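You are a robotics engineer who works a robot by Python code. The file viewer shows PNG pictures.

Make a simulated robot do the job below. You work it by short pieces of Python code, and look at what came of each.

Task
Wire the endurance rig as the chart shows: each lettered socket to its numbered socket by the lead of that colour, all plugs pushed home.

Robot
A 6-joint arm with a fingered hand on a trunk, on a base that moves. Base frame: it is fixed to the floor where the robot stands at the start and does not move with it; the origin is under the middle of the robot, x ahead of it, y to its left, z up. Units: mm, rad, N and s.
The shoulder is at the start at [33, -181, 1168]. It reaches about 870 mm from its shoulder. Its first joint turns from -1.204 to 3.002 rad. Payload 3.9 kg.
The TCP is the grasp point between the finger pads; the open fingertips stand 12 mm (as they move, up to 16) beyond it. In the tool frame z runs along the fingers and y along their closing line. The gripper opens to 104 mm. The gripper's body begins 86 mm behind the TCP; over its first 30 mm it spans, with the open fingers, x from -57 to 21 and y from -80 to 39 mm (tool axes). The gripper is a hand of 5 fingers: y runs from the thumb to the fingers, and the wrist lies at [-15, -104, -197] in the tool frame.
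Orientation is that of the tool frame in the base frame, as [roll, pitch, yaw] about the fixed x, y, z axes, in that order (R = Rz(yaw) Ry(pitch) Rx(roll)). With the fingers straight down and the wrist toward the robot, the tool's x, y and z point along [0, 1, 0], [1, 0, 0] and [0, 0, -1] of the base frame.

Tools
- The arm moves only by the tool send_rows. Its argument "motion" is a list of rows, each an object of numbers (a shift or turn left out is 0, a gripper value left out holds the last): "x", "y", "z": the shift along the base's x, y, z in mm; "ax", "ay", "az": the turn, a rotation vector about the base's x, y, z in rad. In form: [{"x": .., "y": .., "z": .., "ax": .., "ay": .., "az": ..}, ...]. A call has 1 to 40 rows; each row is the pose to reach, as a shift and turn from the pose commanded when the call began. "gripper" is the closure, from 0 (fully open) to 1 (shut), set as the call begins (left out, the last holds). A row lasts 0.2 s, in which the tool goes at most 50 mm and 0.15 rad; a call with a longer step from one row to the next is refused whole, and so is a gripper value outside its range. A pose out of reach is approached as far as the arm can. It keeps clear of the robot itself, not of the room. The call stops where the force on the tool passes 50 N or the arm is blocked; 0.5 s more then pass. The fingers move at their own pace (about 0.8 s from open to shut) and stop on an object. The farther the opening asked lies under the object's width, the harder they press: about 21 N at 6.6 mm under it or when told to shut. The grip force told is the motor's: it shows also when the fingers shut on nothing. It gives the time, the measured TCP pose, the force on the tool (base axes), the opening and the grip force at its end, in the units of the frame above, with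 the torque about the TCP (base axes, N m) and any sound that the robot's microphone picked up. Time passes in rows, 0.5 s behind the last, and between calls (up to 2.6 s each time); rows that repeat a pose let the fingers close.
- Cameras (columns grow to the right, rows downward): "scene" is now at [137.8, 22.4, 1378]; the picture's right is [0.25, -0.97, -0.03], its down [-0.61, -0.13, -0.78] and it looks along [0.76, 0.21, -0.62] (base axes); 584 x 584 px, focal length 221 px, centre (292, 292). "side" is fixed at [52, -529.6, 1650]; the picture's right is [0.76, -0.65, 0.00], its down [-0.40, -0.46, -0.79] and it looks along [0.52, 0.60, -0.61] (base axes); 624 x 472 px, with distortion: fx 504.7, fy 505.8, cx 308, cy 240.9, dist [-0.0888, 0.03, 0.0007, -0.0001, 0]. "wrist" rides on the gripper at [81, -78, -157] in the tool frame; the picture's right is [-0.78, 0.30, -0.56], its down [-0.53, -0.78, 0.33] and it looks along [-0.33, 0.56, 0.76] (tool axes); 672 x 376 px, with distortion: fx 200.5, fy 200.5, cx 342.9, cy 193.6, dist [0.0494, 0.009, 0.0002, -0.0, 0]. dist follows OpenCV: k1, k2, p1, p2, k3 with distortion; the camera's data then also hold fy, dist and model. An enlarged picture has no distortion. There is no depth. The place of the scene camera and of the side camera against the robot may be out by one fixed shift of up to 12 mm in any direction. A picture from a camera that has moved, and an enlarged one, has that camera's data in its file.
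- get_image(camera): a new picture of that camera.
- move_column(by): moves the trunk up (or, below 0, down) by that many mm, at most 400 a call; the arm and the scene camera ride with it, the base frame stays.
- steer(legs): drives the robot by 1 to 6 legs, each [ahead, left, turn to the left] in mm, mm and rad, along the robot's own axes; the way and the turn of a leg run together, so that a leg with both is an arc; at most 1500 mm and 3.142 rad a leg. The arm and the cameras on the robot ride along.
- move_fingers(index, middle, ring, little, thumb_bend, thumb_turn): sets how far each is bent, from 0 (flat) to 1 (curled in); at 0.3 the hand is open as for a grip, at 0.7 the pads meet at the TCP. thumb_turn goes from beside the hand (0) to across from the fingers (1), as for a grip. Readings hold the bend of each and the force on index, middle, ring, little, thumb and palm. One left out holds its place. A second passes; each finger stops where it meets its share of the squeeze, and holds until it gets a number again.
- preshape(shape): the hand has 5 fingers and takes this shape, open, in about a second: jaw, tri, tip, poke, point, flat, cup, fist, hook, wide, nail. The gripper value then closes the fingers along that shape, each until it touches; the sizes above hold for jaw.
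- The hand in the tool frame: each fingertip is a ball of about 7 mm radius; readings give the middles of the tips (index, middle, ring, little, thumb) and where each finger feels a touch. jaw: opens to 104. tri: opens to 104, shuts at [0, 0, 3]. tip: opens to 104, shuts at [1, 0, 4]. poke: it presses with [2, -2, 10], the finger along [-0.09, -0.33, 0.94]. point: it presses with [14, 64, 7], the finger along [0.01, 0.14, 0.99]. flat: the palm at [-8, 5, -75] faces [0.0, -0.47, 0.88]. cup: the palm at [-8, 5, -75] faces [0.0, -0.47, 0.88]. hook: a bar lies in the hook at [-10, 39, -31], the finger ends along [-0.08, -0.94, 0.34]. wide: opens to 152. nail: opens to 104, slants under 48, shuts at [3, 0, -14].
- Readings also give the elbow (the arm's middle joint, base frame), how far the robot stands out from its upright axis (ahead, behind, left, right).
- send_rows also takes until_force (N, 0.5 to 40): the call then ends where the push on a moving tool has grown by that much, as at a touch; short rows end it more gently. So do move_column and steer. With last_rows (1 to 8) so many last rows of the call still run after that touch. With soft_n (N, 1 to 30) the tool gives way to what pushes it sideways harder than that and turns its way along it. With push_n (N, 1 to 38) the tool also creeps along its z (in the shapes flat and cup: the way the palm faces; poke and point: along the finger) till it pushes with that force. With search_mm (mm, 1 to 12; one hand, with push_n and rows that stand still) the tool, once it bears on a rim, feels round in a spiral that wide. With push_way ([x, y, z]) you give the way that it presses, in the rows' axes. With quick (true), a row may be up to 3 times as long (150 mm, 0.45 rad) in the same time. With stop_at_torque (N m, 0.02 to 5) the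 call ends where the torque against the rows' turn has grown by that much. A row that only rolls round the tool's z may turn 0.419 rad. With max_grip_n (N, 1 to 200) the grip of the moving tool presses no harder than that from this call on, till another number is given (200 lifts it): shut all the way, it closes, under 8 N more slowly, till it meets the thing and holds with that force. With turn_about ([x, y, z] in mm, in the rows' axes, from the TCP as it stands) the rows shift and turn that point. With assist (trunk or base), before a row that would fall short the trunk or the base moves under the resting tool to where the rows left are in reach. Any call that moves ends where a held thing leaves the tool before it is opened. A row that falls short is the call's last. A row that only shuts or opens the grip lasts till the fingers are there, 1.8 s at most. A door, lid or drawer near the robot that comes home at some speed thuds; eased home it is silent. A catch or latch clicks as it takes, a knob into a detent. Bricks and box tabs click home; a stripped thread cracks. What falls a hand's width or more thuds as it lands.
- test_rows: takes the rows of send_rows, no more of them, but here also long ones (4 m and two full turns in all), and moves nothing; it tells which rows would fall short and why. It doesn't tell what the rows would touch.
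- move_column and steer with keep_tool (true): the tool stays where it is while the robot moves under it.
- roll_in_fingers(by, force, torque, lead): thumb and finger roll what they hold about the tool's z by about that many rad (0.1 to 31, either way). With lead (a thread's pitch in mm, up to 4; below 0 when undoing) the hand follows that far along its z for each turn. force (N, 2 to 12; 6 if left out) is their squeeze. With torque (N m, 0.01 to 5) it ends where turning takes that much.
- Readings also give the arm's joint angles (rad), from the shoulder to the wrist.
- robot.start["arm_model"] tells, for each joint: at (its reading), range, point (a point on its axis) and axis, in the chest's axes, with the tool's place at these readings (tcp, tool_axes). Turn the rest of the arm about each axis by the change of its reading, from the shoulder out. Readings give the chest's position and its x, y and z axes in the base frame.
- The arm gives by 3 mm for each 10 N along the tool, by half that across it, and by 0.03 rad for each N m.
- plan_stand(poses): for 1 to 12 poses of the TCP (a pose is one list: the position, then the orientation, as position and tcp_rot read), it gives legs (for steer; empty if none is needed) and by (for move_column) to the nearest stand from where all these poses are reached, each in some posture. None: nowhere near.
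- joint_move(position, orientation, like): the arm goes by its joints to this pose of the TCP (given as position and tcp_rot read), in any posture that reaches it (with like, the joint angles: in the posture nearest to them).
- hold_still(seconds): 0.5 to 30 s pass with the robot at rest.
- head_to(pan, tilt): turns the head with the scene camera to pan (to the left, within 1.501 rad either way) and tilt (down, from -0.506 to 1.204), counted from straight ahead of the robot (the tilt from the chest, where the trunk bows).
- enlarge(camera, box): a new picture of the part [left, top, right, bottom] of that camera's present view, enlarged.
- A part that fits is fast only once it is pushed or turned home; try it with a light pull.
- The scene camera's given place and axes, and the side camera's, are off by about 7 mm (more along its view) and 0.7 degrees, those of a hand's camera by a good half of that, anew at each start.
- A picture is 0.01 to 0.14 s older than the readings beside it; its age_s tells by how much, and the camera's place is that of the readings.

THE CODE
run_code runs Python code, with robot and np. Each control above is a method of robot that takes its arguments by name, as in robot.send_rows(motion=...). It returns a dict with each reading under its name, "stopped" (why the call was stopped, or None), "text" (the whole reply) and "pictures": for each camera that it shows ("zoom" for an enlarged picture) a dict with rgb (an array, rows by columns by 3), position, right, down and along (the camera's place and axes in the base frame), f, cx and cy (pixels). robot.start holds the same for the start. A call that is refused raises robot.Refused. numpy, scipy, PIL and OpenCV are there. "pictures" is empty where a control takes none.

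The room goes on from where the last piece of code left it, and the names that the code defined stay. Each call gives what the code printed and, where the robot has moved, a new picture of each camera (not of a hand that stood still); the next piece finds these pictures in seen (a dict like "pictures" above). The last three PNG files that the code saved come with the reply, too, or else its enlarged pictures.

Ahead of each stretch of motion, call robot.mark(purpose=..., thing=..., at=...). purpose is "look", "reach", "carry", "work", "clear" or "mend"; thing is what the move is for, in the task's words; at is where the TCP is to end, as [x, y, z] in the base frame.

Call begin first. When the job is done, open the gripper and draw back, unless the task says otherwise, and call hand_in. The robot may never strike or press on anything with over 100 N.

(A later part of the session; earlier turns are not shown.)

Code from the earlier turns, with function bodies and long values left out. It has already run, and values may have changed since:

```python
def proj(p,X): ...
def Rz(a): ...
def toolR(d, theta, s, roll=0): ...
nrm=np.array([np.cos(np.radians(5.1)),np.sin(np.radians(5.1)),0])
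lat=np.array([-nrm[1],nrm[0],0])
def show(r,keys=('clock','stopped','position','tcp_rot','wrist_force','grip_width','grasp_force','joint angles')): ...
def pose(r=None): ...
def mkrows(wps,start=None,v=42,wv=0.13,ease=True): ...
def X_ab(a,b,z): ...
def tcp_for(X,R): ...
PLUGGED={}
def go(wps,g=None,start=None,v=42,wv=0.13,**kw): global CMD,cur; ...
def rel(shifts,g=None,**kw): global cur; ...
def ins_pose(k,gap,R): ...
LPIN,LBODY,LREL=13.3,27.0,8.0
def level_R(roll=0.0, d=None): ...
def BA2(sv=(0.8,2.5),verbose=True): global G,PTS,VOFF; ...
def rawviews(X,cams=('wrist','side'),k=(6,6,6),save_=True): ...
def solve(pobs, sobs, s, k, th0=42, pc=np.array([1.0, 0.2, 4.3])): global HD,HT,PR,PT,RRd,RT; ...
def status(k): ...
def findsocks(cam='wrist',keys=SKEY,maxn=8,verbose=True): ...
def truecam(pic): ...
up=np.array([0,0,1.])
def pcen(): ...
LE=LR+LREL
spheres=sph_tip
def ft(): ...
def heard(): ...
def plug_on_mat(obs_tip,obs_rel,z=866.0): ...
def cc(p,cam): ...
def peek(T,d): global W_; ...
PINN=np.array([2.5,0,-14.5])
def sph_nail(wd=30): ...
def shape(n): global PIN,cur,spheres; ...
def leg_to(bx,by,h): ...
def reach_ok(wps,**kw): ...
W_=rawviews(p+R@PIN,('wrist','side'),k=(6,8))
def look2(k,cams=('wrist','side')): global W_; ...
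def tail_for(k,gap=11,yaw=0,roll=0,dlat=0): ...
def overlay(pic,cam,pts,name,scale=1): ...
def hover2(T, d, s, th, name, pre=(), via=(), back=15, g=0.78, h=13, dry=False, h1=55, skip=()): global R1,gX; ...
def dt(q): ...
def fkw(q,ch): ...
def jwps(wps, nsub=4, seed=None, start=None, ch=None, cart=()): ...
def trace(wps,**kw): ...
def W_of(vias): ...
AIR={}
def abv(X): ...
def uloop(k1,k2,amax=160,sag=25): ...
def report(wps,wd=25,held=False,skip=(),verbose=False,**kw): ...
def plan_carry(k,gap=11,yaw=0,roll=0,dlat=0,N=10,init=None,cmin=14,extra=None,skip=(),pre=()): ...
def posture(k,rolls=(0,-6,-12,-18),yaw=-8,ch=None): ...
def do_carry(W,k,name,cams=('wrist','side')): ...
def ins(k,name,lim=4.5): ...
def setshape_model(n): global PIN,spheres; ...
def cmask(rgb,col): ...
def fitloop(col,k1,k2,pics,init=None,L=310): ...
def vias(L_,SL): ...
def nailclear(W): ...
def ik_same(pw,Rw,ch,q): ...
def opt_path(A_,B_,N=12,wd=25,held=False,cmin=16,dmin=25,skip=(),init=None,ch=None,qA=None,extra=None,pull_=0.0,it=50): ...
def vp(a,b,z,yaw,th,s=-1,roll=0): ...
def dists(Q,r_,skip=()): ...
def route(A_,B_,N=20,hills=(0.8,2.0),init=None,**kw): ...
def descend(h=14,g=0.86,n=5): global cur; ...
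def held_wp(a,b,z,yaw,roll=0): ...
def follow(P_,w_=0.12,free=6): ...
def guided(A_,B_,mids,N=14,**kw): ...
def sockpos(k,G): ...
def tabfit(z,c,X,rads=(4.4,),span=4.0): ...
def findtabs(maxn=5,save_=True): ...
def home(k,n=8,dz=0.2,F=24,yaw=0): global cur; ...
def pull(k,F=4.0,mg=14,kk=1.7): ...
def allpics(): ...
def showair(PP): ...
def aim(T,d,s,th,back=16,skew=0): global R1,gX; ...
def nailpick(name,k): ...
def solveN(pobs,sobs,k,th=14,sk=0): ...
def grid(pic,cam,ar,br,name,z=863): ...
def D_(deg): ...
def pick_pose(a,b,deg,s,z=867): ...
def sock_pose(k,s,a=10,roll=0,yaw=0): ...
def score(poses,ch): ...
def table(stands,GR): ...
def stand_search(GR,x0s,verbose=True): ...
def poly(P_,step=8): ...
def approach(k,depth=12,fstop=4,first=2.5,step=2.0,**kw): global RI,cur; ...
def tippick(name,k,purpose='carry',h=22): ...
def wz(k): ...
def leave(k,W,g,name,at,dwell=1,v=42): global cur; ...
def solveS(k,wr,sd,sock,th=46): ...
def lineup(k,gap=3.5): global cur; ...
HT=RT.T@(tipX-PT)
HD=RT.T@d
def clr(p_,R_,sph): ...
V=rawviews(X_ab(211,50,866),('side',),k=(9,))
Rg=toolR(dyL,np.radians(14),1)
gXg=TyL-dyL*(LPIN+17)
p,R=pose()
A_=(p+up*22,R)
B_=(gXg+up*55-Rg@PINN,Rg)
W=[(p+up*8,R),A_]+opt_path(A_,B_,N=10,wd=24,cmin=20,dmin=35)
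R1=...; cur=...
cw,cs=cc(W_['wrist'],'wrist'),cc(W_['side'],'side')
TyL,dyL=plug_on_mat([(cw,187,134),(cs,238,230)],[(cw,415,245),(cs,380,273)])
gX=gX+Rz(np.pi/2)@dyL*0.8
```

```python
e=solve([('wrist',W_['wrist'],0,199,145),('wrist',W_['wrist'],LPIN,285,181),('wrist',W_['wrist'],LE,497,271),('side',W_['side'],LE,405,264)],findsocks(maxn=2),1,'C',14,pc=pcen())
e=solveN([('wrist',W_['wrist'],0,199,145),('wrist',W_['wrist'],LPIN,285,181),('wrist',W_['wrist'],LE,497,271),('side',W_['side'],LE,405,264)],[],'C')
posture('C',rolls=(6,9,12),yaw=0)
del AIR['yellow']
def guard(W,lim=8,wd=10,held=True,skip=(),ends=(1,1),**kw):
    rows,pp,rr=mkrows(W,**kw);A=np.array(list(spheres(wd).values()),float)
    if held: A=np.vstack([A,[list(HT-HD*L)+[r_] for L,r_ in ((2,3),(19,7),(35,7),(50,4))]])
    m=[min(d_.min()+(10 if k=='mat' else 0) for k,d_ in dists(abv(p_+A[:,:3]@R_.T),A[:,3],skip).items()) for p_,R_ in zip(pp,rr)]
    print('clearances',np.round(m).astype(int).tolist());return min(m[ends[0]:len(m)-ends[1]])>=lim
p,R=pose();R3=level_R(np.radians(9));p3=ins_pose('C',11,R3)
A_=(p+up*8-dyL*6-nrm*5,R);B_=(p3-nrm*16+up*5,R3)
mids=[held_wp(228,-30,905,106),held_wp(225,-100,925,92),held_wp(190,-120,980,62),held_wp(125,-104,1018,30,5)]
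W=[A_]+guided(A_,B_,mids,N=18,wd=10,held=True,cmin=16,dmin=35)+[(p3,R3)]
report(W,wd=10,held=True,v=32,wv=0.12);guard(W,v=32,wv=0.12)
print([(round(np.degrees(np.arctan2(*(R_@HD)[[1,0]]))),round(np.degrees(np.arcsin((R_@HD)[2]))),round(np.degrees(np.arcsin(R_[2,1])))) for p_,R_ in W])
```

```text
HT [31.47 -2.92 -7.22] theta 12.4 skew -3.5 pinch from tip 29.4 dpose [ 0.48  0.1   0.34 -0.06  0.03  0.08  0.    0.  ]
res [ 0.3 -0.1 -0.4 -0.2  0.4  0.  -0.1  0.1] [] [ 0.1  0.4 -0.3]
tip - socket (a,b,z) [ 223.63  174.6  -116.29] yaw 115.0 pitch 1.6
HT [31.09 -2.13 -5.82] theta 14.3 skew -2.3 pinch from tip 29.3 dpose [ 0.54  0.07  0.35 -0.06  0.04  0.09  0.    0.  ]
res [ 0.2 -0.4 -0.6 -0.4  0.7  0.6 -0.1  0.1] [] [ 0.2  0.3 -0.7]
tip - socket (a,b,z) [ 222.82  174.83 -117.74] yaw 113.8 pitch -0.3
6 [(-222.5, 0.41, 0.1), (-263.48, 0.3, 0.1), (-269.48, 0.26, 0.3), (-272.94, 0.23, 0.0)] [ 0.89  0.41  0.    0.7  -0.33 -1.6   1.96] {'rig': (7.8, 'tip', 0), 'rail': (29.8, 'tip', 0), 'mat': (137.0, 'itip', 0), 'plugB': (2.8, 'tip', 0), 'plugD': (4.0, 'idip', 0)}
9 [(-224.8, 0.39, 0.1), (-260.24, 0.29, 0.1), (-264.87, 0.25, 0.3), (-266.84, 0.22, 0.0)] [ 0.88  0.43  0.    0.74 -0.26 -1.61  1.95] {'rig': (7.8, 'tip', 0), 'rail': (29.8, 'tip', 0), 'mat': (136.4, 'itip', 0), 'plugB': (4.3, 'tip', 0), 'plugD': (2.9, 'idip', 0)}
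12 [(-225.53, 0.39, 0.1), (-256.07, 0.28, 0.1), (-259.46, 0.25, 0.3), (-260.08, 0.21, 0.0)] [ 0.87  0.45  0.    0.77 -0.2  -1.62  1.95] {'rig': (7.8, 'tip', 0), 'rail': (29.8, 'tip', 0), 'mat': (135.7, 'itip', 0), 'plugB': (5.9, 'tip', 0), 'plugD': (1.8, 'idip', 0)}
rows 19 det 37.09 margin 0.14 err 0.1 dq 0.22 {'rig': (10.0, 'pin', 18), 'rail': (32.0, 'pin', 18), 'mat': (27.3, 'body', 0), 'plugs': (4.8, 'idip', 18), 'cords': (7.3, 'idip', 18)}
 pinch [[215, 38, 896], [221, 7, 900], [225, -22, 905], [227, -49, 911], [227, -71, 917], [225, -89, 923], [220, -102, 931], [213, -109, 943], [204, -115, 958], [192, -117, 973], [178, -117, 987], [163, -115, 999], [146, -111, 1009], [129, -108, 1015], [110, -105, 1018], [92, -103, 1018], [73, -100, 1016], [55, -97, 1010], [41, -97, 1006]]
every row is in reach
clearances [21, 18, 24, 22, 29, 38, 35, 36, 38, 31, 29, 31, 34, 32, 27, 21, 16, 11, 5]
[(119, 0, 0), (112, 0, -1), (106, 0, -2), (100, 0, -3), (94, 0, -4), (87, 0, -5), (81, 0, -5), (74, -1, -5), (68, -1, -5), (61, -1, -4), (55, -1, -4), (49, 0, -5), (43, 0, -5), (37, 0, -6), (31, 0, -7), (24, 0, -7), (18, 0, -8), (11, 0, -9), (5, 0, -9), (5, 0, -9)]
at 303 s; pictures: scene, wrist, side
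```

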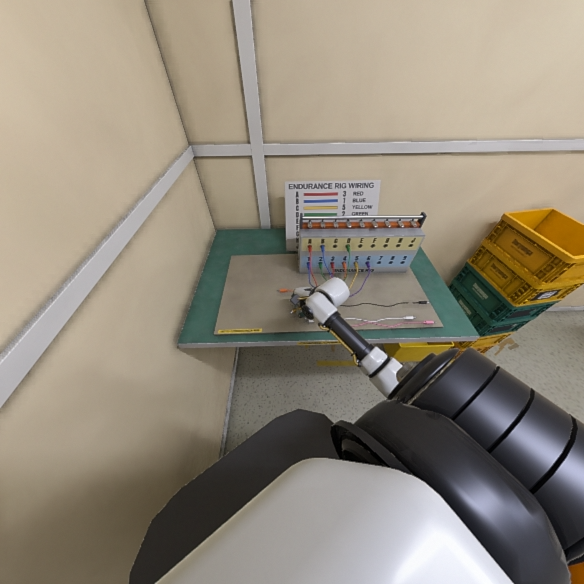

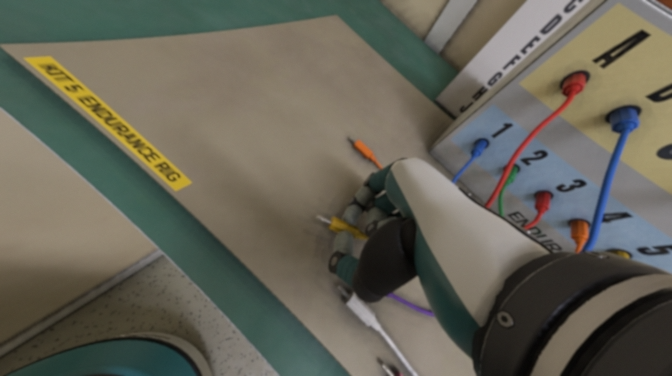

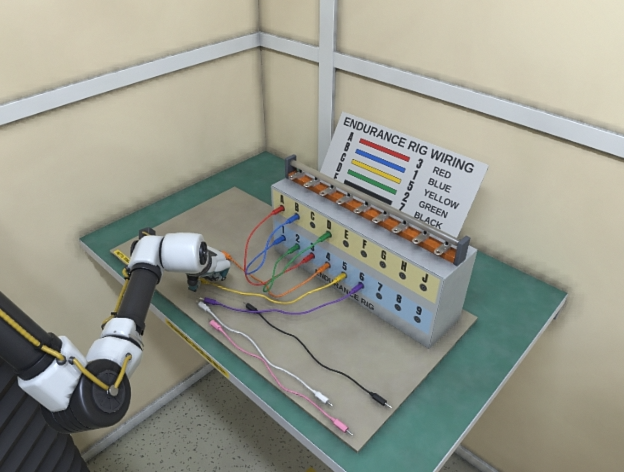

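```python
R3=level_R(np.radians(7.5));p3=ins_pose('C',11,R3);W[-1]=(p3,R3);W[-2]=(p3-nrm*16+up*5,R3)
if reach_ok(W,v=32,wv=0.12):
    robot.mark(purpose='carry',thing='yellow lead, left plug to socket C',at=W[-1][0].tolist())
    go(W,v=32,wv=0.12);ft();print(cur['finger forces'],heard());look2('C',('wrist','side','scene'))
```

```text
every row is in reach
{'clock': 308.1, 'stopped': None, 'position': [600.5, 134.7, 992.2], 'tcp_rot': [-3.004, -0.238, 0.01], 'wrist_force': [0.0, 0.9, 0.2], 'grip_width': 6.7, 'grasp_force': 11.9, 'joint angles': [0.707, 0.445, 0.0, 1.049, -0.23, -1.778, 1.957]}
  err [-0.3   1.5   0.99] [ 0.15  0.26 -0.03]
  tips [4.1, 9.2, -14.3] [2.7, -10.7, -14.2] touch [[2.7, 4.3, -14.4], None, None, None, [2.0, -6.9, -13.5]]
[8.6, 0.0, 0.0, 0.1, 8.1, 0.0] []
wrist tip,front,rear,relief,socket [[200.0, 138.0], [283.0, 174.0], [447.0, 244.0], [499.0, 266.0], [143.0, 107.0]]
side tip,front,rear,relief,socket [[373.0, 202.0], [339.0, 222.0], [267.0, 265.0], [244.0, 279.0], [400.0, 193.0]]
scene tip,front,rear,relief,socket [[290.0, 268.0], [294.0, 286.0], [302.0, 323.0], [305.0, 335.0], [289.0, 258.0]]
at 308 s; pictures: scene, wrist, side, a.png, b.png, c.png
```

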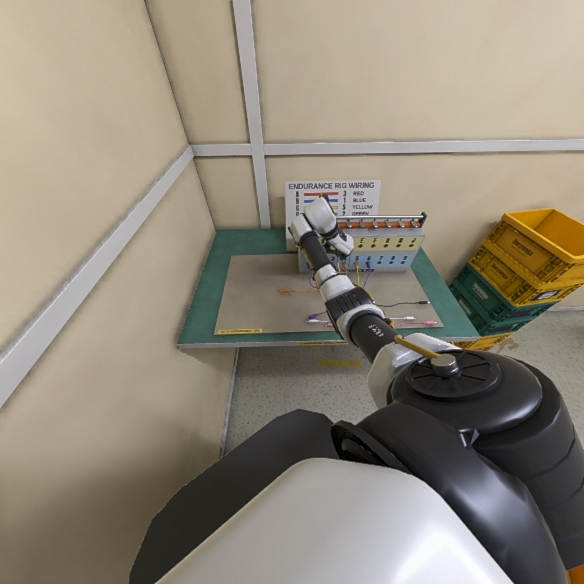

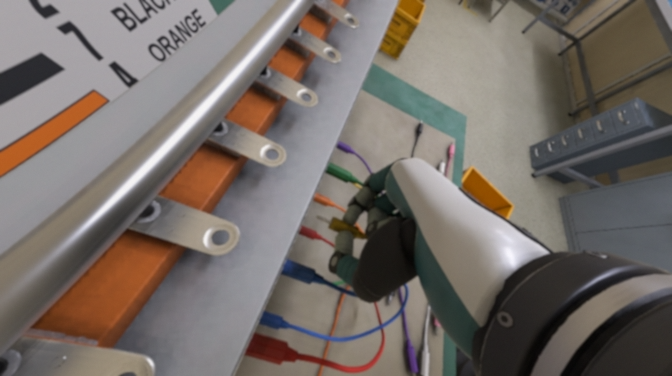

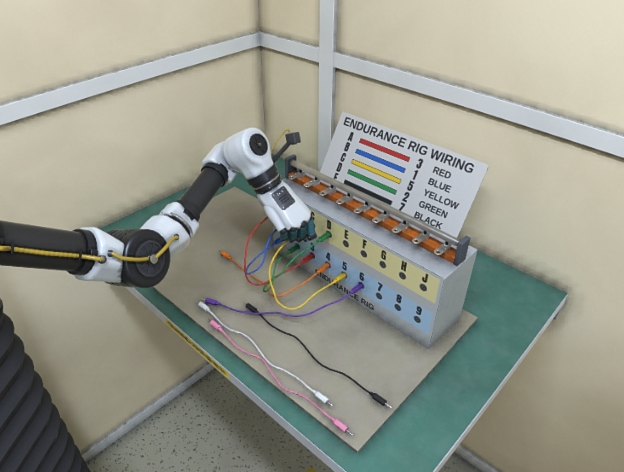

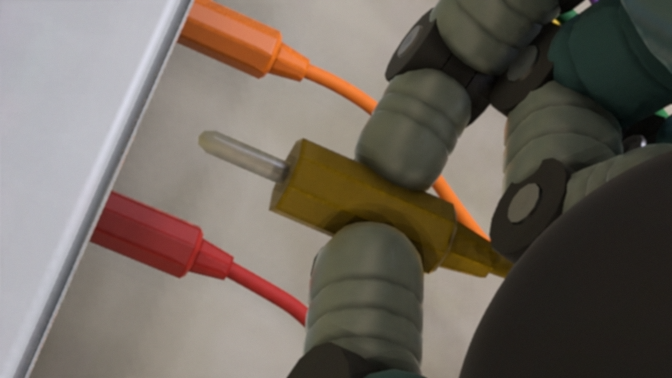

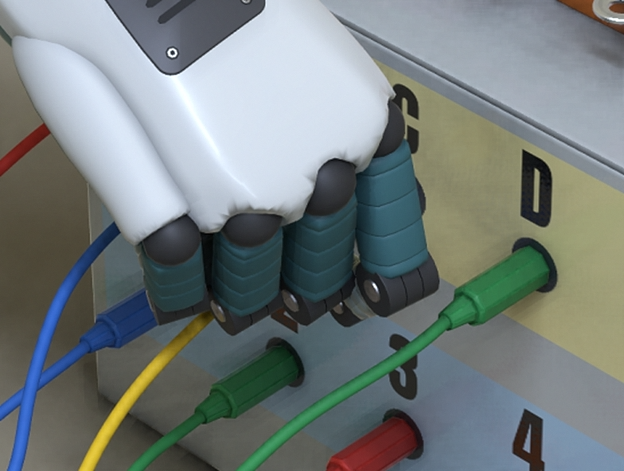

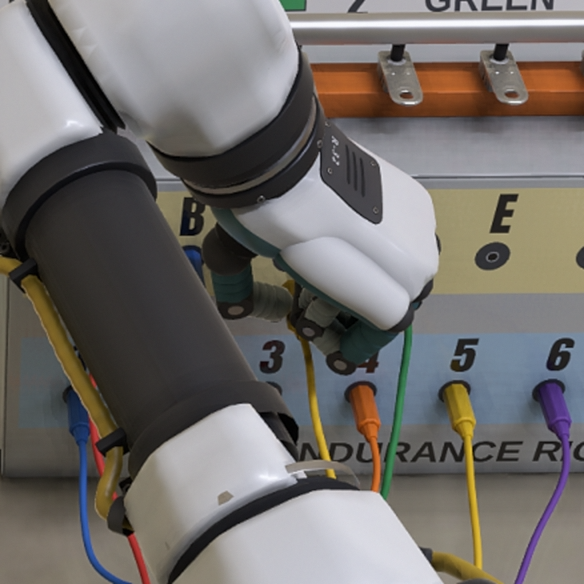

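```python
Wk=W_.copy();TB=findtabs(maxn=3)
e=solveN([('wrist',Wk['wrist'],0,200,139),('wrist',Wk['wrist'],LPIN,284,173),('wrist',Wk['wrist'],LE,495,264)],TB,'C',th=13.5,sk=-2)
print(proj(truecam(Wk['wrist']),[sockpos('3',G)-nrm*35.7,sockpos('4',G)-nrm*35.7]).round())
if abs(e[1])<4 and abs(e[2])<4: ins('C','yellow plug into socket C')
```

```text
B 11.4 3.2 [ 0.2 -1.4]; C 8.7 3.2 [-0.1 -1.1]; D 7.7 3.2 [-0.3 -0.7]; 
HT [31.38 -2.44 -6.48] theta 13.0 skew -3.0 pinch from tip 29.5 dpose [-0.71  1.1   0.35 -0.87 -0.7  -0.33  0.    0.  ]
res [-0.3 -0.5 -0.4  0.1  0.8  0.4] [-0.3  0.1  0.1  0.2  0.3 -0.1] [ 0.2 -0.1 -0.7]
tip - socket (a,b,z) [9.69 2.62 2.29] yaw 0.5 pitch 1.2
[[236. 271.]
 [311.  74.]]
{'clock': 310.4, 'stopped': "stopped in row 9: the force on the tool changed by as much as was asked; the commanded pose now lies on the row's line, as far along as the tool got", 'wrist_force': [0.3, 1.0, 1.3], 'torque': [0.02, 0.0, 0.01], 'grasp_force': 11.1, 'finger forces': [8.6, 0.0, 0.0, 0.0, 8.6, 0.1]}
tip - socket [-4.   -0.62 -0.52] force (in,lat,z) [0.38 0.97 1.3 ] touch [[3.5, 5.2, -12.9], None, None, None, [3.4, -5.7, -13.8]] []
wrist tip,front,rear,relief,socket [[199.0, 137.0], [283.0, 173.0], [446.0, 243.0], [497.0, 265.0], [226.0, 160.0]]
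side tip,front,rear,relief,socket [[369.0, 207.0], [335.0, 228.0], [265.0, 270.0], [241.0, 284.0], [352.0, 209.0]]
at 311 s; pictures: scene, wrist, side, c.png, a.png, b.png
```

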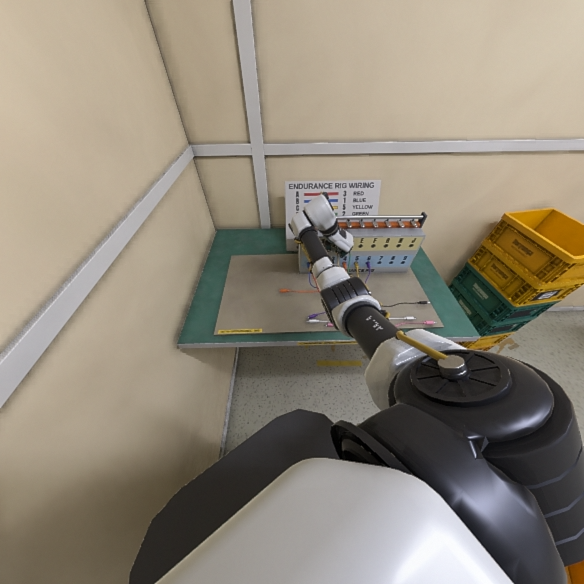

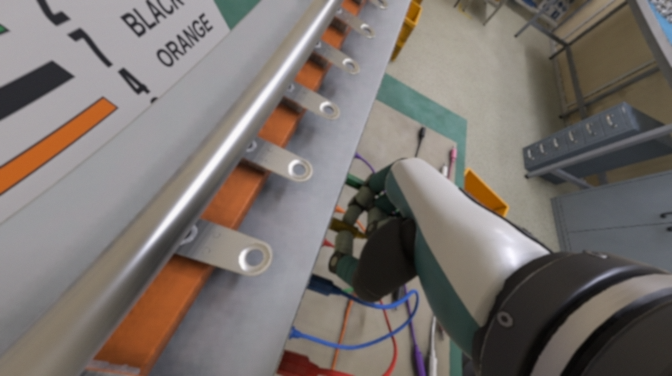

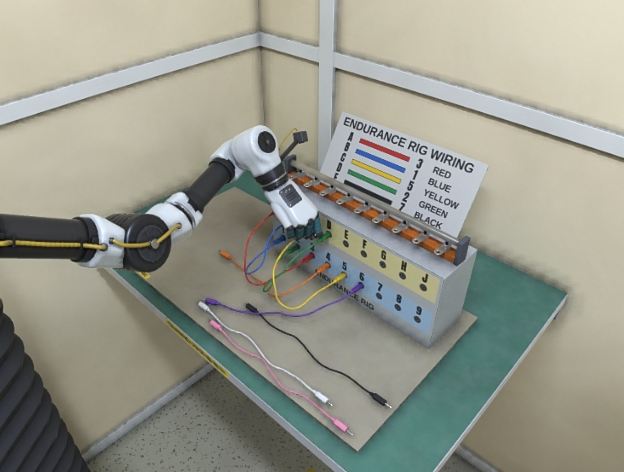

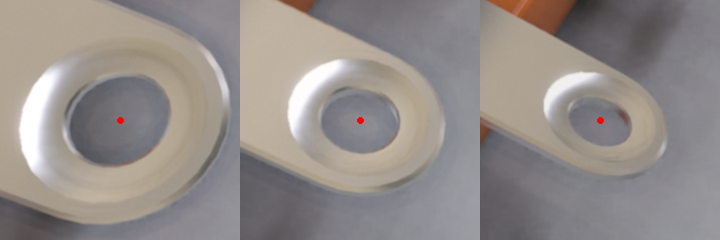

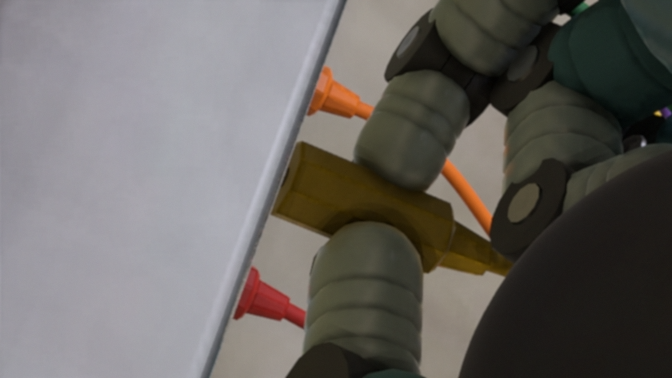

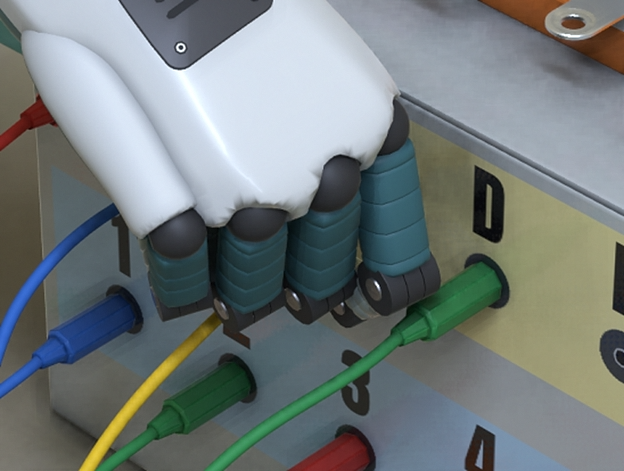

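```python
rel([nrm*2.0*i+up*(0.6-0.08*i)+lat*0.6 for i in range(1,13)],until_force=27,g=1.0,max_grip_n=200);print(heard());status('C');ft();look2('C')
```

```text
{'clock': 313.2, 'stopped': None, 'position': [632.8, 134.5, 990.3], 'wrist_force': [-21.4, 1.8, 3.0], 'torque': [-0.04, -0.31, -0.14], 'grip_width': 6.2, 'grasp_force': 21.1, 'finger forces': [17.8, 0.0, 0.0, 0.0, 22.0, 0.0]}
['heard: snap']
tip - socket [-22.52  -1.34   1.03] force (in,lat,z) [-21.17   3.6    3.  ] touch [[2.9, 5.8, -12.0], None, None, None, [-2.2, -5.7, -14.9]] ['heard: snap']
  tips [4.1, 9.2, -14.3] [-3.4, -10.3, -17.1] touch [[2.9, 5.8, -12.0], None, None, None, [-2.2, -5.7, -14.9]]
wrist tip,front,rear,relief,socket [[199.0, 137.0], [283.0, 173.0], [446.0, 243.0], [497.0, 265.0], [337.0, 215.0]]
side tip,front,rear,relief,socket [[369.0, 208.0], [335.0, 228.0], [266.0, 269.0], [243.0, 283.0], [304.0, 241.0]]
at 313 s; pictures: scene, wrist, side, a.png, b.png
```

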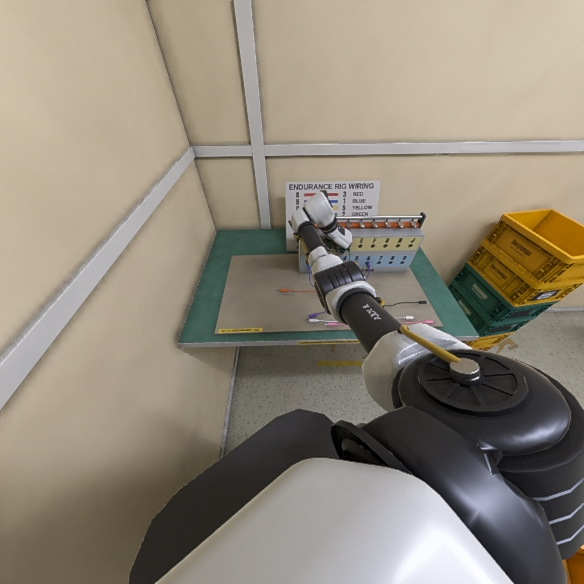

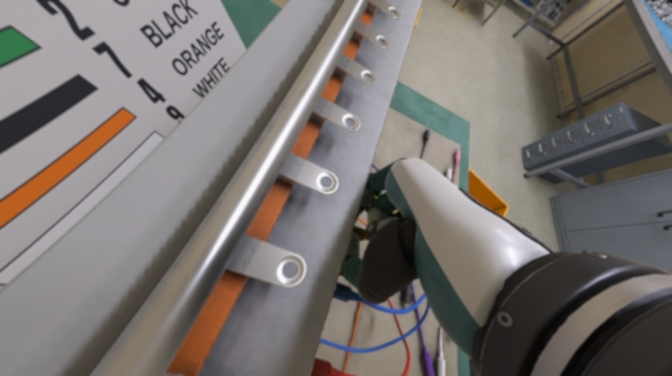

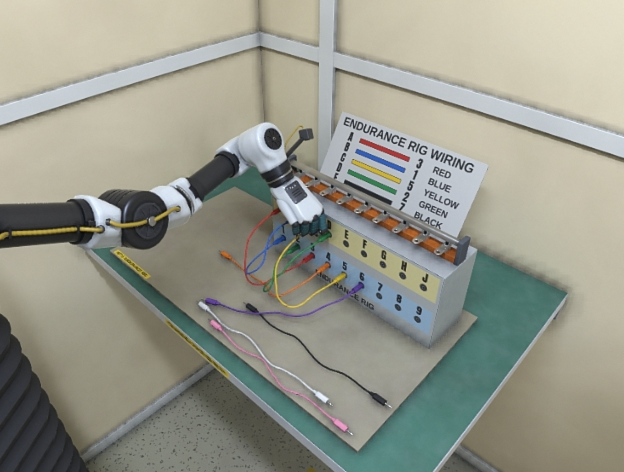

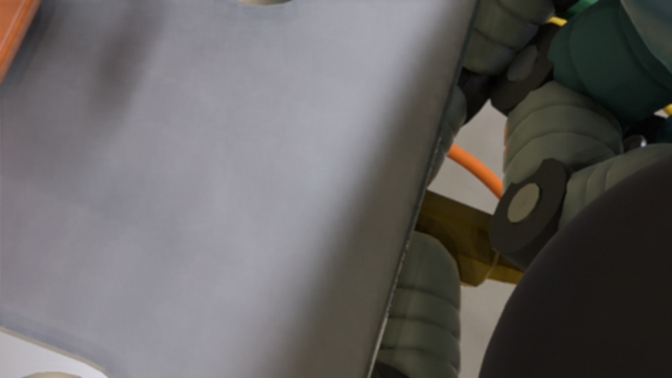

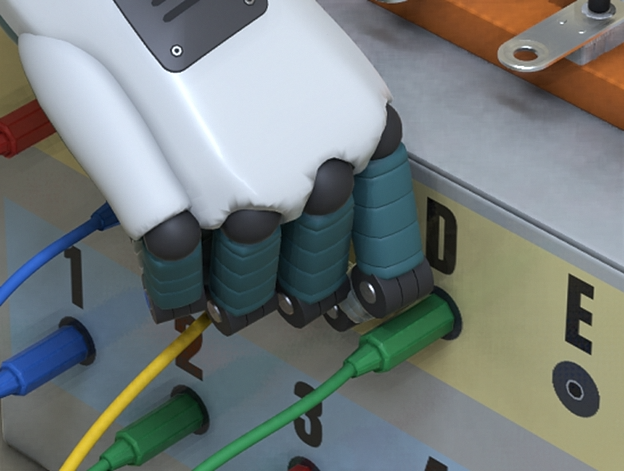

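```python
pull('C',F=3.0,kk=1.8);PLUGGED['C']='yellow';ft()
V=rawviews(X_ab(103,105,866),('side','scene'),k=(9,14));PP=allpics()
AIR['yellow']=fitloop('yellow','5','C',PP[1:2],init=poly([(36,-192,919),(80,-192,908),(130,-178,905),(158,-145,935),(135,-112,978),(85,-99,998),(36,-96,1004)],3),scs=(10,))
overlay(PP[1][1],'side',[X_ab(*x_) for v_ in AIR.values() for x_ in v_[::2]],'c.png');
```

```text
{'clock': 314.0, 'stopped': None, 'position': [630.2, 133.1, 990.1], 'wrist_force': [1.9, 0.9, 2.6], 'torque': [-0.05, 0.0, 0.01], 'grip_width': 5.6, 'grasp_force': 14.0, 'finger forces': [15.3, 0.0, 0.0, 0.1, 16.3, 0.0]}
pull force 2.0 []
  tips [4.1, 9.2, -14.3] [0.7, -10.9, -15.2] touch [[3.5, 4.7, -12.5], None, None, None, [-0.6, -6.1, -15.1]]
yellow [[36, -192, 919], [74, -187, 917], [113, -184, 912], [148, -172, 917], [158, -148, 944], [141, -126, 970], [111, -110, 988], [74, -102, 998], [36, -96, 1004]]
at 314 s; pictures: scene, wrist, side, a.png, b.png, c.png
```

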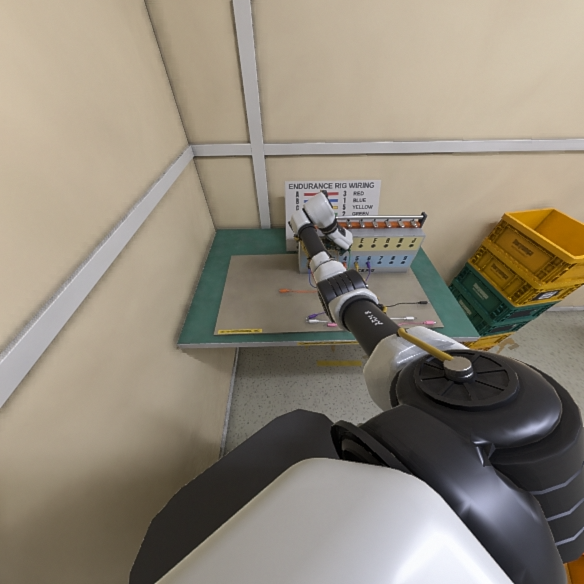

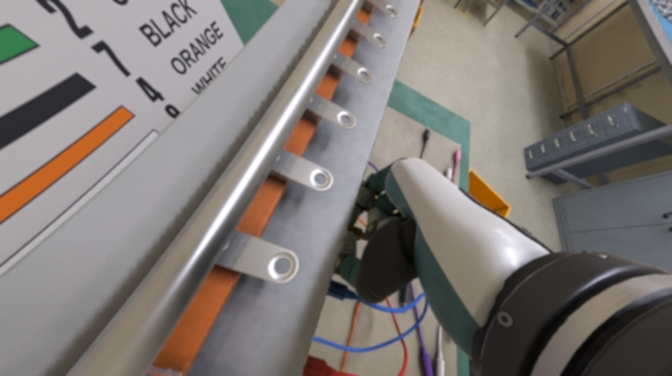

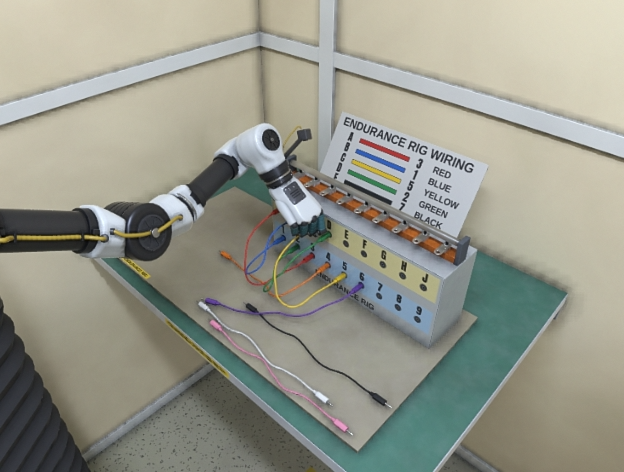

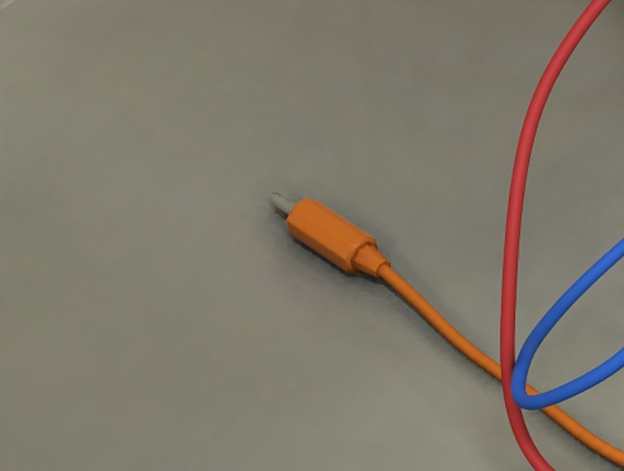

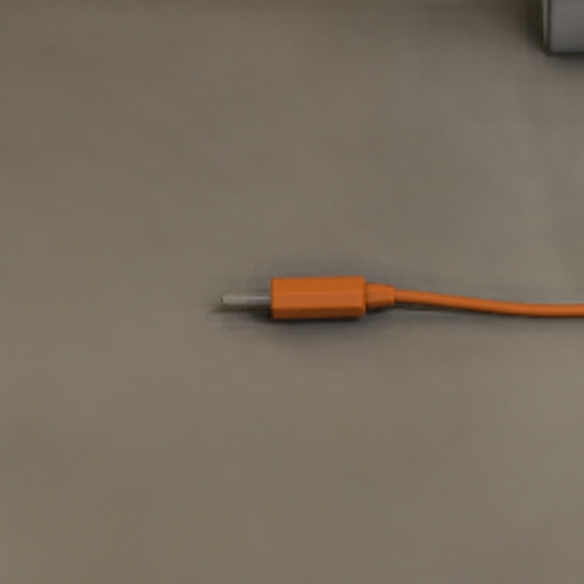

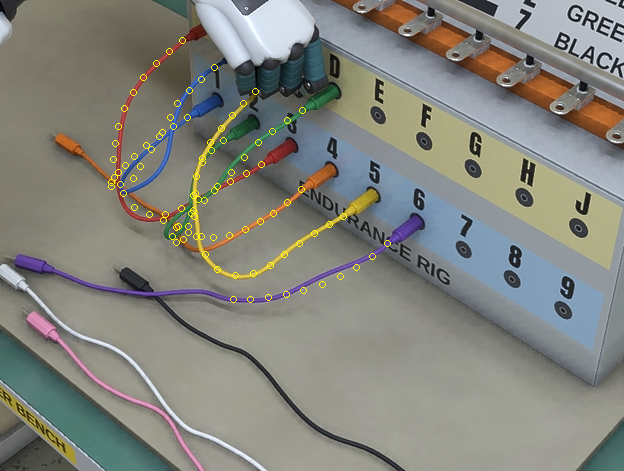

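```python
cs,cn=cc(V['side'],'side'),cc(V['scene'],'scene')
ToL,doL=plug_on_mat([(cs,273,196),(cn,222,300)],[(cs,385,269),(cn,395,296)])
aim(ToL,doL,1,14,17);print(clr(tcp_for(gX,R1),R1,sph_nail(14)))
p,R=pose();A_=(p-nrm*10+up*26,R);B_=(tcp_for(gX+up*50+doL*6,R1),R1)
W=[(p-nrm*2+up*4,R),(p-nrm*6+up*15,R),A_]+route(A_,B_,N=20,wd=18,cmin=26,skip=('orange','purple'))+[(tcp_for(gX+up*14,R1),R1)]
ok=report(W,wd=16) and guard(W,lim=10,wd=16,held=False,ends=(2,1));print(ok)
```

```text
tri [ 98.74 130.68 863.98] [0.6, 0.6] spread [[99.5, 129.0], [101.3, 130.4]]
   tri [ 98.07  82.41 864.68] [0.9, 0.9] spread [[98.0, 81.7], [100.4, 82.3]]
tip [100.37 129.67 866.  ] dir 96.3 len 47.7
{'rig': (70.0, 'lmcp'), 'rail': (92.0, 'lmcp'), 'mat': (0.0, 'itip'), 'plugs': (39.0, 'lmcp'), 'cords': (17.9, 'palm')}
rows 16 det 250.15 margin 0.2 err 0.0 dq 0.17 {'rig': (10.1, 'tip', 0), 'rail': (32.1, 'tip', 0), 'mat': (14.0, 'itip', 15), 'plugs': (11.9, 'ttip', 0), 'cords': (15.4, 'palm', 15)}
 pinch [[20, -100, 1026], [30, -88, 1043], [39, -73, 1049], [46, -56, 1050], [54, -39, 1049], [61, -21, 1047], [67, -2, 1044], [72, 18, 1040], [75, 38, 1034], [77, 59, 1024], [77, 78, 1008], [78, 94, 987], [83, 104, 962], [93, 106, 933], [100, 103, 901], [100, 99, 882]]
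every row is in reach
clearances [10, 21, 26, 30, 30, 31, 31, 28, 27, 32, 27, 28, 26, 24, 20, 14]
True
at 314 s; pictures: scene, wrist, side
```

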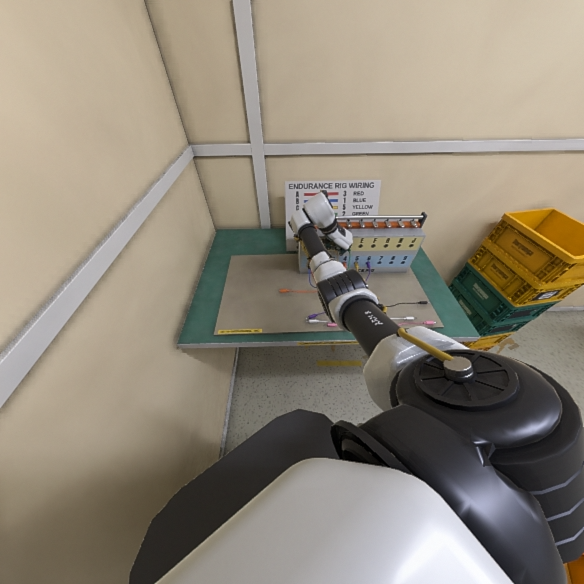

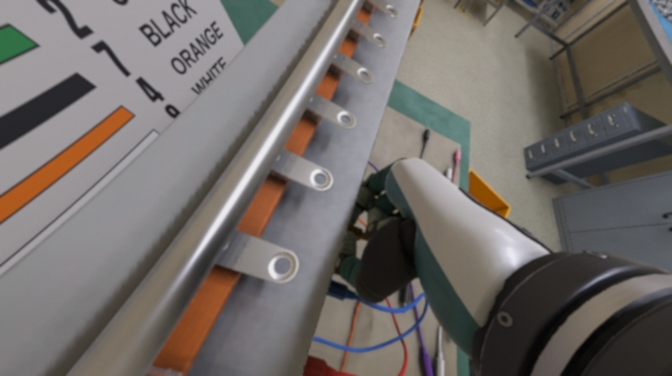

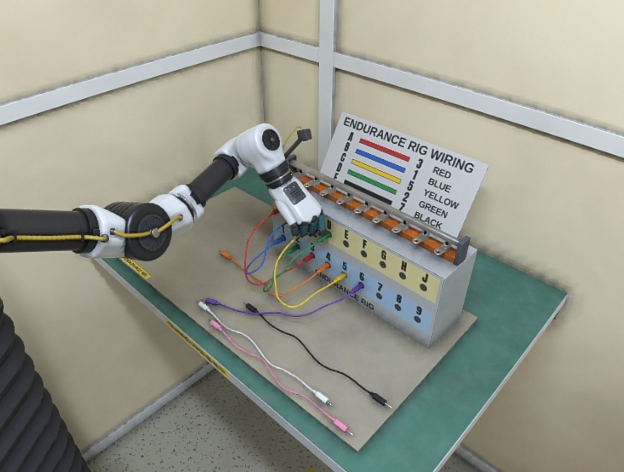

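```python
leave('C',W,0.862,'orange lead, left plug',tcp_for(gX,R1));ft();peek(ToL,doL)
```

```text
every row is in reach
{'clock': 317.9, 'stopped': None, 'position': [523.6, 322.1, 867.0], 'tcp_rot': [-3.132, -0.239, 1.68], 'wrist_force': [0.8, 0.3, -0.8], 'grip_width': 14.5, 'grasp_force': 0.0, 'joint angles': [0.335, 0.255, 0.0, 1.36, 0.091, -1.037, 0.628]}
[] err [-1.04 -1.04  0.17]
  tips [2.5, 15.2, -12.6] [2.4, -15.5, -14.8] touch None
wrist fingers [[385.0, 107.0], [334.0, 286.0]] pinch,tip,relief [[327.0, 208.0], [152.0, 129.0], [426.0, 260.0]]
side fingers [[348.0, 207.0], [271.0, 247.0]] pinch,tip,relief [[316.0, 258.0], [254.0, 220.0], [356.0, 288.0]]
at 318 s; pictures: scene, wrist, side, a.png, b.png
```

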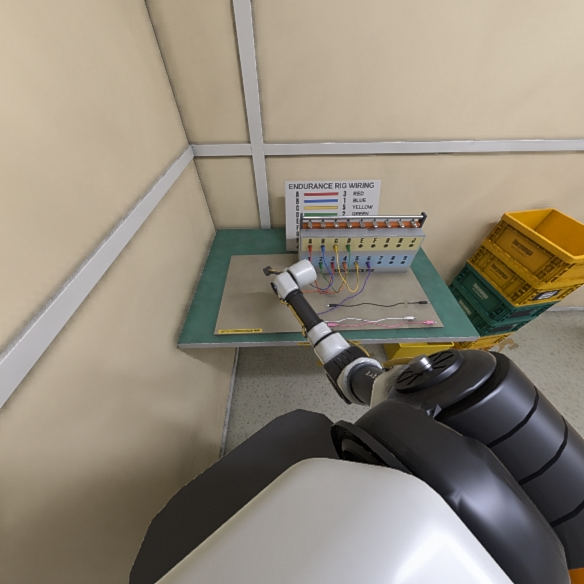

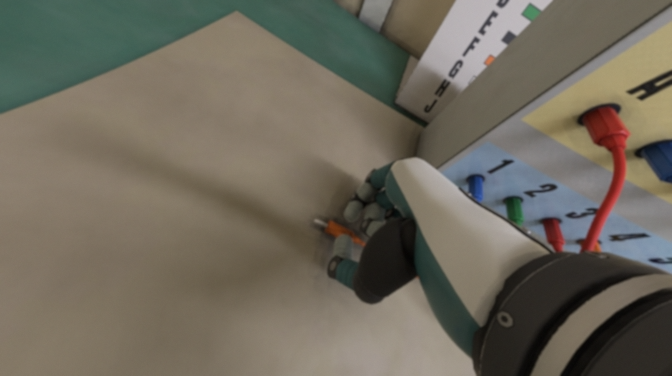

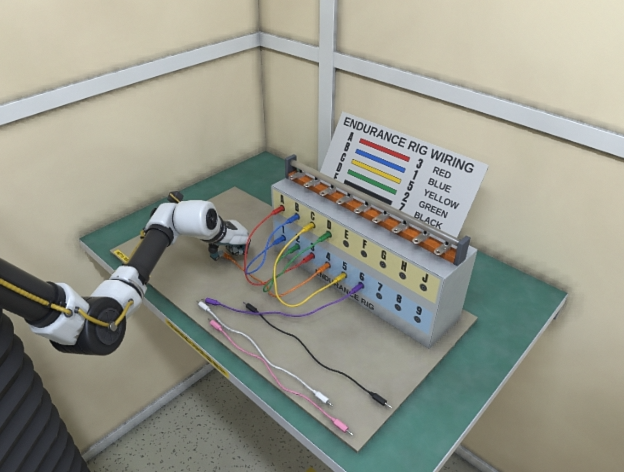

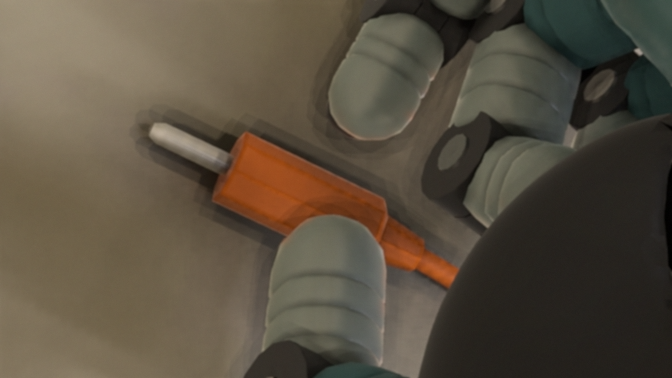

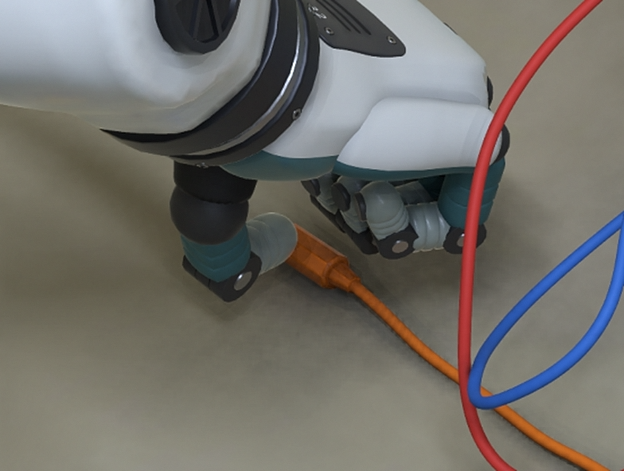

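```python
nailpick('orange lead, left plug','F')
```

```text
{'clock': 318.7, 'stopped': None, 'position': [522.8, 323.6, 854.3], 'wrist_force': [0.1, -0.8, 0.1], 'torque': [0.03, -0.04, 0.0], 'grip_width': 14.5, 'grasp_force': 0.1, 'finger forces': [0.0, 0.1, 0.1, 0.0, 0.1, 0.1]}
{'clock': 319.6, 'stopped': None, 'position': [524.7, 323.1, 851.5], 'wrist_force': [-0.2, 0.0, 1.9], 'torque': [0.01, -0.05, 0.0], 'grip_width': 14.8, 'grasp_force': 0.1, 'finger forces': [1.5, 0.1, 0.1, 0.0, 0.0, 0.0]}
  tips [2.9, 15.1, -13.7] [2.4, -15.5, -14.8] touch [[-0.6, 17.2, -8.8], None, None, None, None]
  pinch [ 99.48  99.39 866.18] target [ 99.6   99.38 867.5 ]
True 866.177483018425
{'clock': 321.8, 'stopped': None, 'position': [523.3, 322.4, 851.5], 'wrist_force': [-0.6, 1.2, 1.1], 'torque': [-0.03, 0.01, -0.01], 'grip_width': 7.8, 'grasp_force': 11.3, 'finger forces': [8.1, 0.0, 0.0, 0.0, 7.7, 0.1]}
  tips [3.8, 10.6, -14.1] [3.1, -11.4, -15.8] touch [[3.0, 5.8, -12.8], None, None, None, [3.2, -5.7, -14.8]]
  pinch [100.91  98.82 866.18]
[[3.0, 5.8, -12.8], None, None, None, [3.2, -5.7, -14.8]]
{'clock': 322.8, 'stopped': None, 'position': [523.3, 322.4, 872.1], 'wrist_force': [-0.3, -0.6, -0.9], 'torque': [0.0, 0.03, 0.02], 'grip_width': 7.6, 'grasp_force': 5.4, 'finger forces': [3.9, 0.0, 0.0, 0.0, 4.1, 0.0]}
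  tips [3.8, 10.6, -14.1] [3.1, -11.4, -15.8] touch [[3.3, 4.8, -13.4], None, None, None, [2.5, -6.1, -13.9]]
True
wrist tip,front,rear,relief,socket [[201.0, 128.0], [283.0, 168.0], [446.0, 246.0], [497.0, 270.0], [2864.0, 424.0]]
side tip,front,rear,relief,socket [[270.0, 214.0], [298.0, 231.0], [354.0, 268.0], [373.0, 280.0], [1429.0, 296.0]]
at 323 s; pictures: scene, wrist, side, a.png, b.png
```

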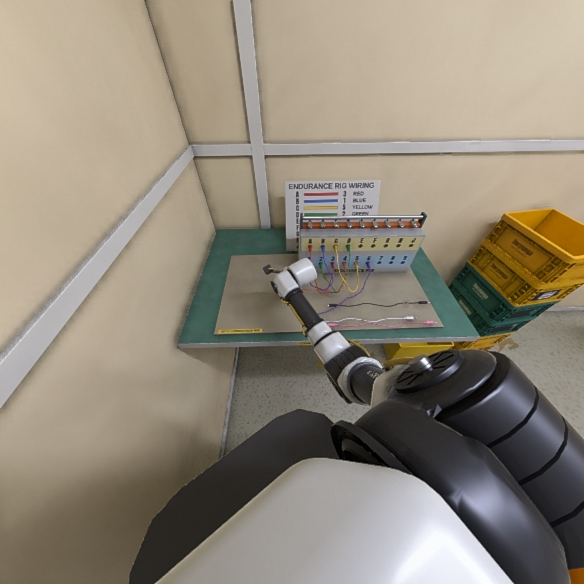

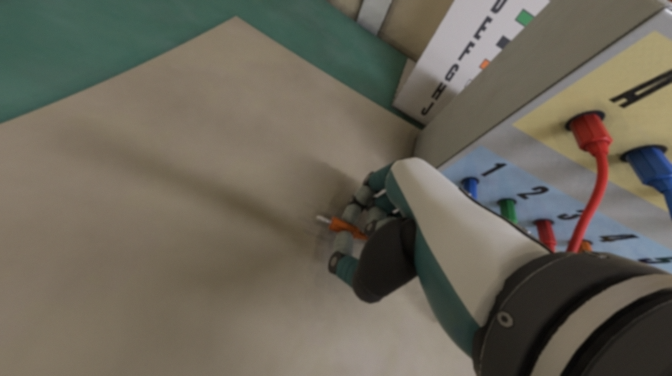

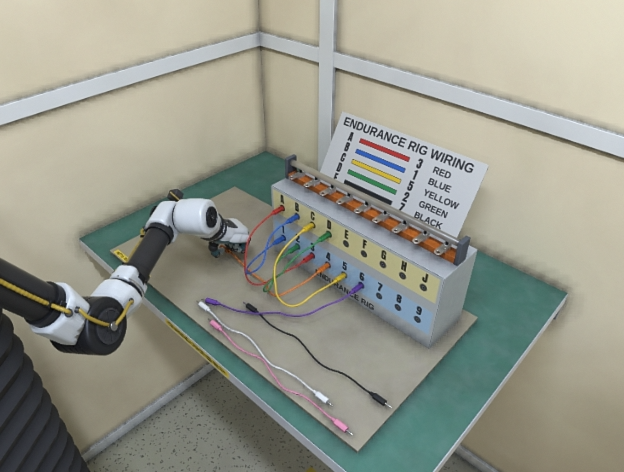

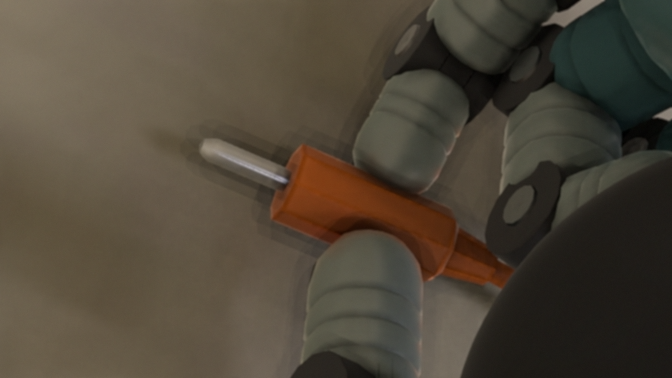

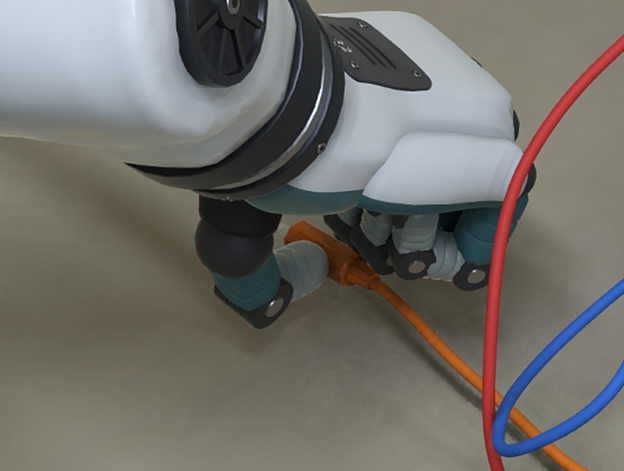

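```python
e=solveN([('wrist',W_['wrist'],0,200,146),('wrist',W_['wrist'],LPIN,286,183),('wrist',W_['wrist'],LE,498,275),('side',W_['side'],LE,376,283)],[],'F',sk=-1.5)
posture('F',rolls=(0,-5),yaw=0);del AIR['orange']
p,R=pose();R3=level_R(0);p3=ins_pose('F',11,R3)
A_=(p+up*5-nrm*14,R);B_=(p3-nrm*16+up*1,R3)
mids=[held_wp(175,75,897,104),held_wp(218,-10,902,104),held_wp(226,-120,915,92),held_wp(210,-215,945,68),held_wp(160,-255,980,42),held_wp(100,-250,1000,18)]
W=[A_]+guided(A_,B_,mids,N=24,wd=10,held=True,cmin=18,dmin=35)+[(p3,R3)]
report(W,wd=10,held=True,v=34,wv=0.12);guard(W,v=34,wv=0.12)
def dirs(W): print([(round(np.degrees(np.arctan2(*(R_@HD)[[1,0]]))),round(np.degrees(np.arcsin((R_@HD)[2]))),round(np.degrees(np.arcsin(R_[2,1])))) for p_,R_ in W])
dirs(W)
```

```text
HT [31.09 -2.63 -6.53] theta 13.8 skew -2.3 pinch from tip 29.0 dpose [ 0.26  0.07  0.24 -0.05  0.03  0.05  0.    0.  ]
res [ 0.2 -0.1 -0.6 -0.4  0.7  0.2 -0.   0.1] [] [ 0.2  0.7 -0.7]
tip - socket (a,b,z) [ 102.39  368.39 -117.19] yaw 93.8 pitch -0.1
0 [(-177.44, 0.52, 0.0), (-211.39, 0.4, 0.2), (-214.44, 0.37, 0.0), (-214.23, 0.33, 0.0)] [ 0.79  0.63  0.    0.68 -0.25 -1.48  1.84] {'rig': (7.6, 'tip', 0), 'rail': (29.6, 'tip', 0), 'mat': (138.0, 'itip', 0)}
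-5 [(-179.09, 0.54, 0.0), (-219.76, 0.42, 0.2), (-224.59, 0.38, 0.0), (-226.48, 0.34, 0.0)] [ 0.8   0.6   0.    0.64 -0.36 -1.47  1.86] {'rig': (7.6, 'tip', 0), 'rail': (29.6, 'tip', 0), 'mat': (137.1, 'ttip', 0)}
rows 30 det 30.33 margin 0.26 err 0.3 dq 0.25 {'rig': (10.0, 'pin', 29), 'rail': (32.0, 'pin', 29), 'mat': (24.1, 'body', 0), 'plugs': (48.0, 'tip', 29), 'cords': (-10.8, 'ipip', 12)}
 pinch [[118, 99, 892], [150, 88, 897], [177, 69, 900], [197, 42, 902], [212, 12, 903], [223, -19, 903], [228, -51, 906], [231, -74, 910], [233, -93, 913], [233, -108, 917], [219, -129, 917], [200, -143, 916], [202, -157, 925], [207, -172, 936], [211, -173, 935], [213, -173, 933], [214, -173, 932], [215, -173, 930], [215, -175, 929], [215, -180, 928], [214, -187, 929], [211, -198, 933], [206, -211, 939], [197, -226, 949], [178, -242, 962], [151, -250, 977], [120, -252, 989], [88, -248, 999], [56, -241, 1006], [41, -241, 1005]]
every row is in reach
clearances [21, 17, 18, 19, 17, 21, 18, 20, 18, 17, -6, 1, -11, 13, 18, 23, 28, 32, 36, 36, 33, 33, 37, 48, 58, 65, 74, 57, 25, 10]
[(99, 0, 0), (99, 0, -1), (100, 0, -1), (100, 0, -3), (100, 0, -4), (100, 0, -6), (100, 0, -8), (100, -1, -11), (100, -1, -15), (100, -1, -19), (100, 0, -24), (101, 1, -30), (101, 3, -37), (98, 8, -45), (95, 8, -48), (87, 1, -45), (77, -7, -38), (65, -12, -29), (51, -13, -19), (39, -12, -10), (29, -9, -3), (22, -6, 0), (15, -3, 1), (10, -1, 1), (5, 0, 0), (5, 0, 0)]
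at 323 s; pictures: scene, wrist, side
```

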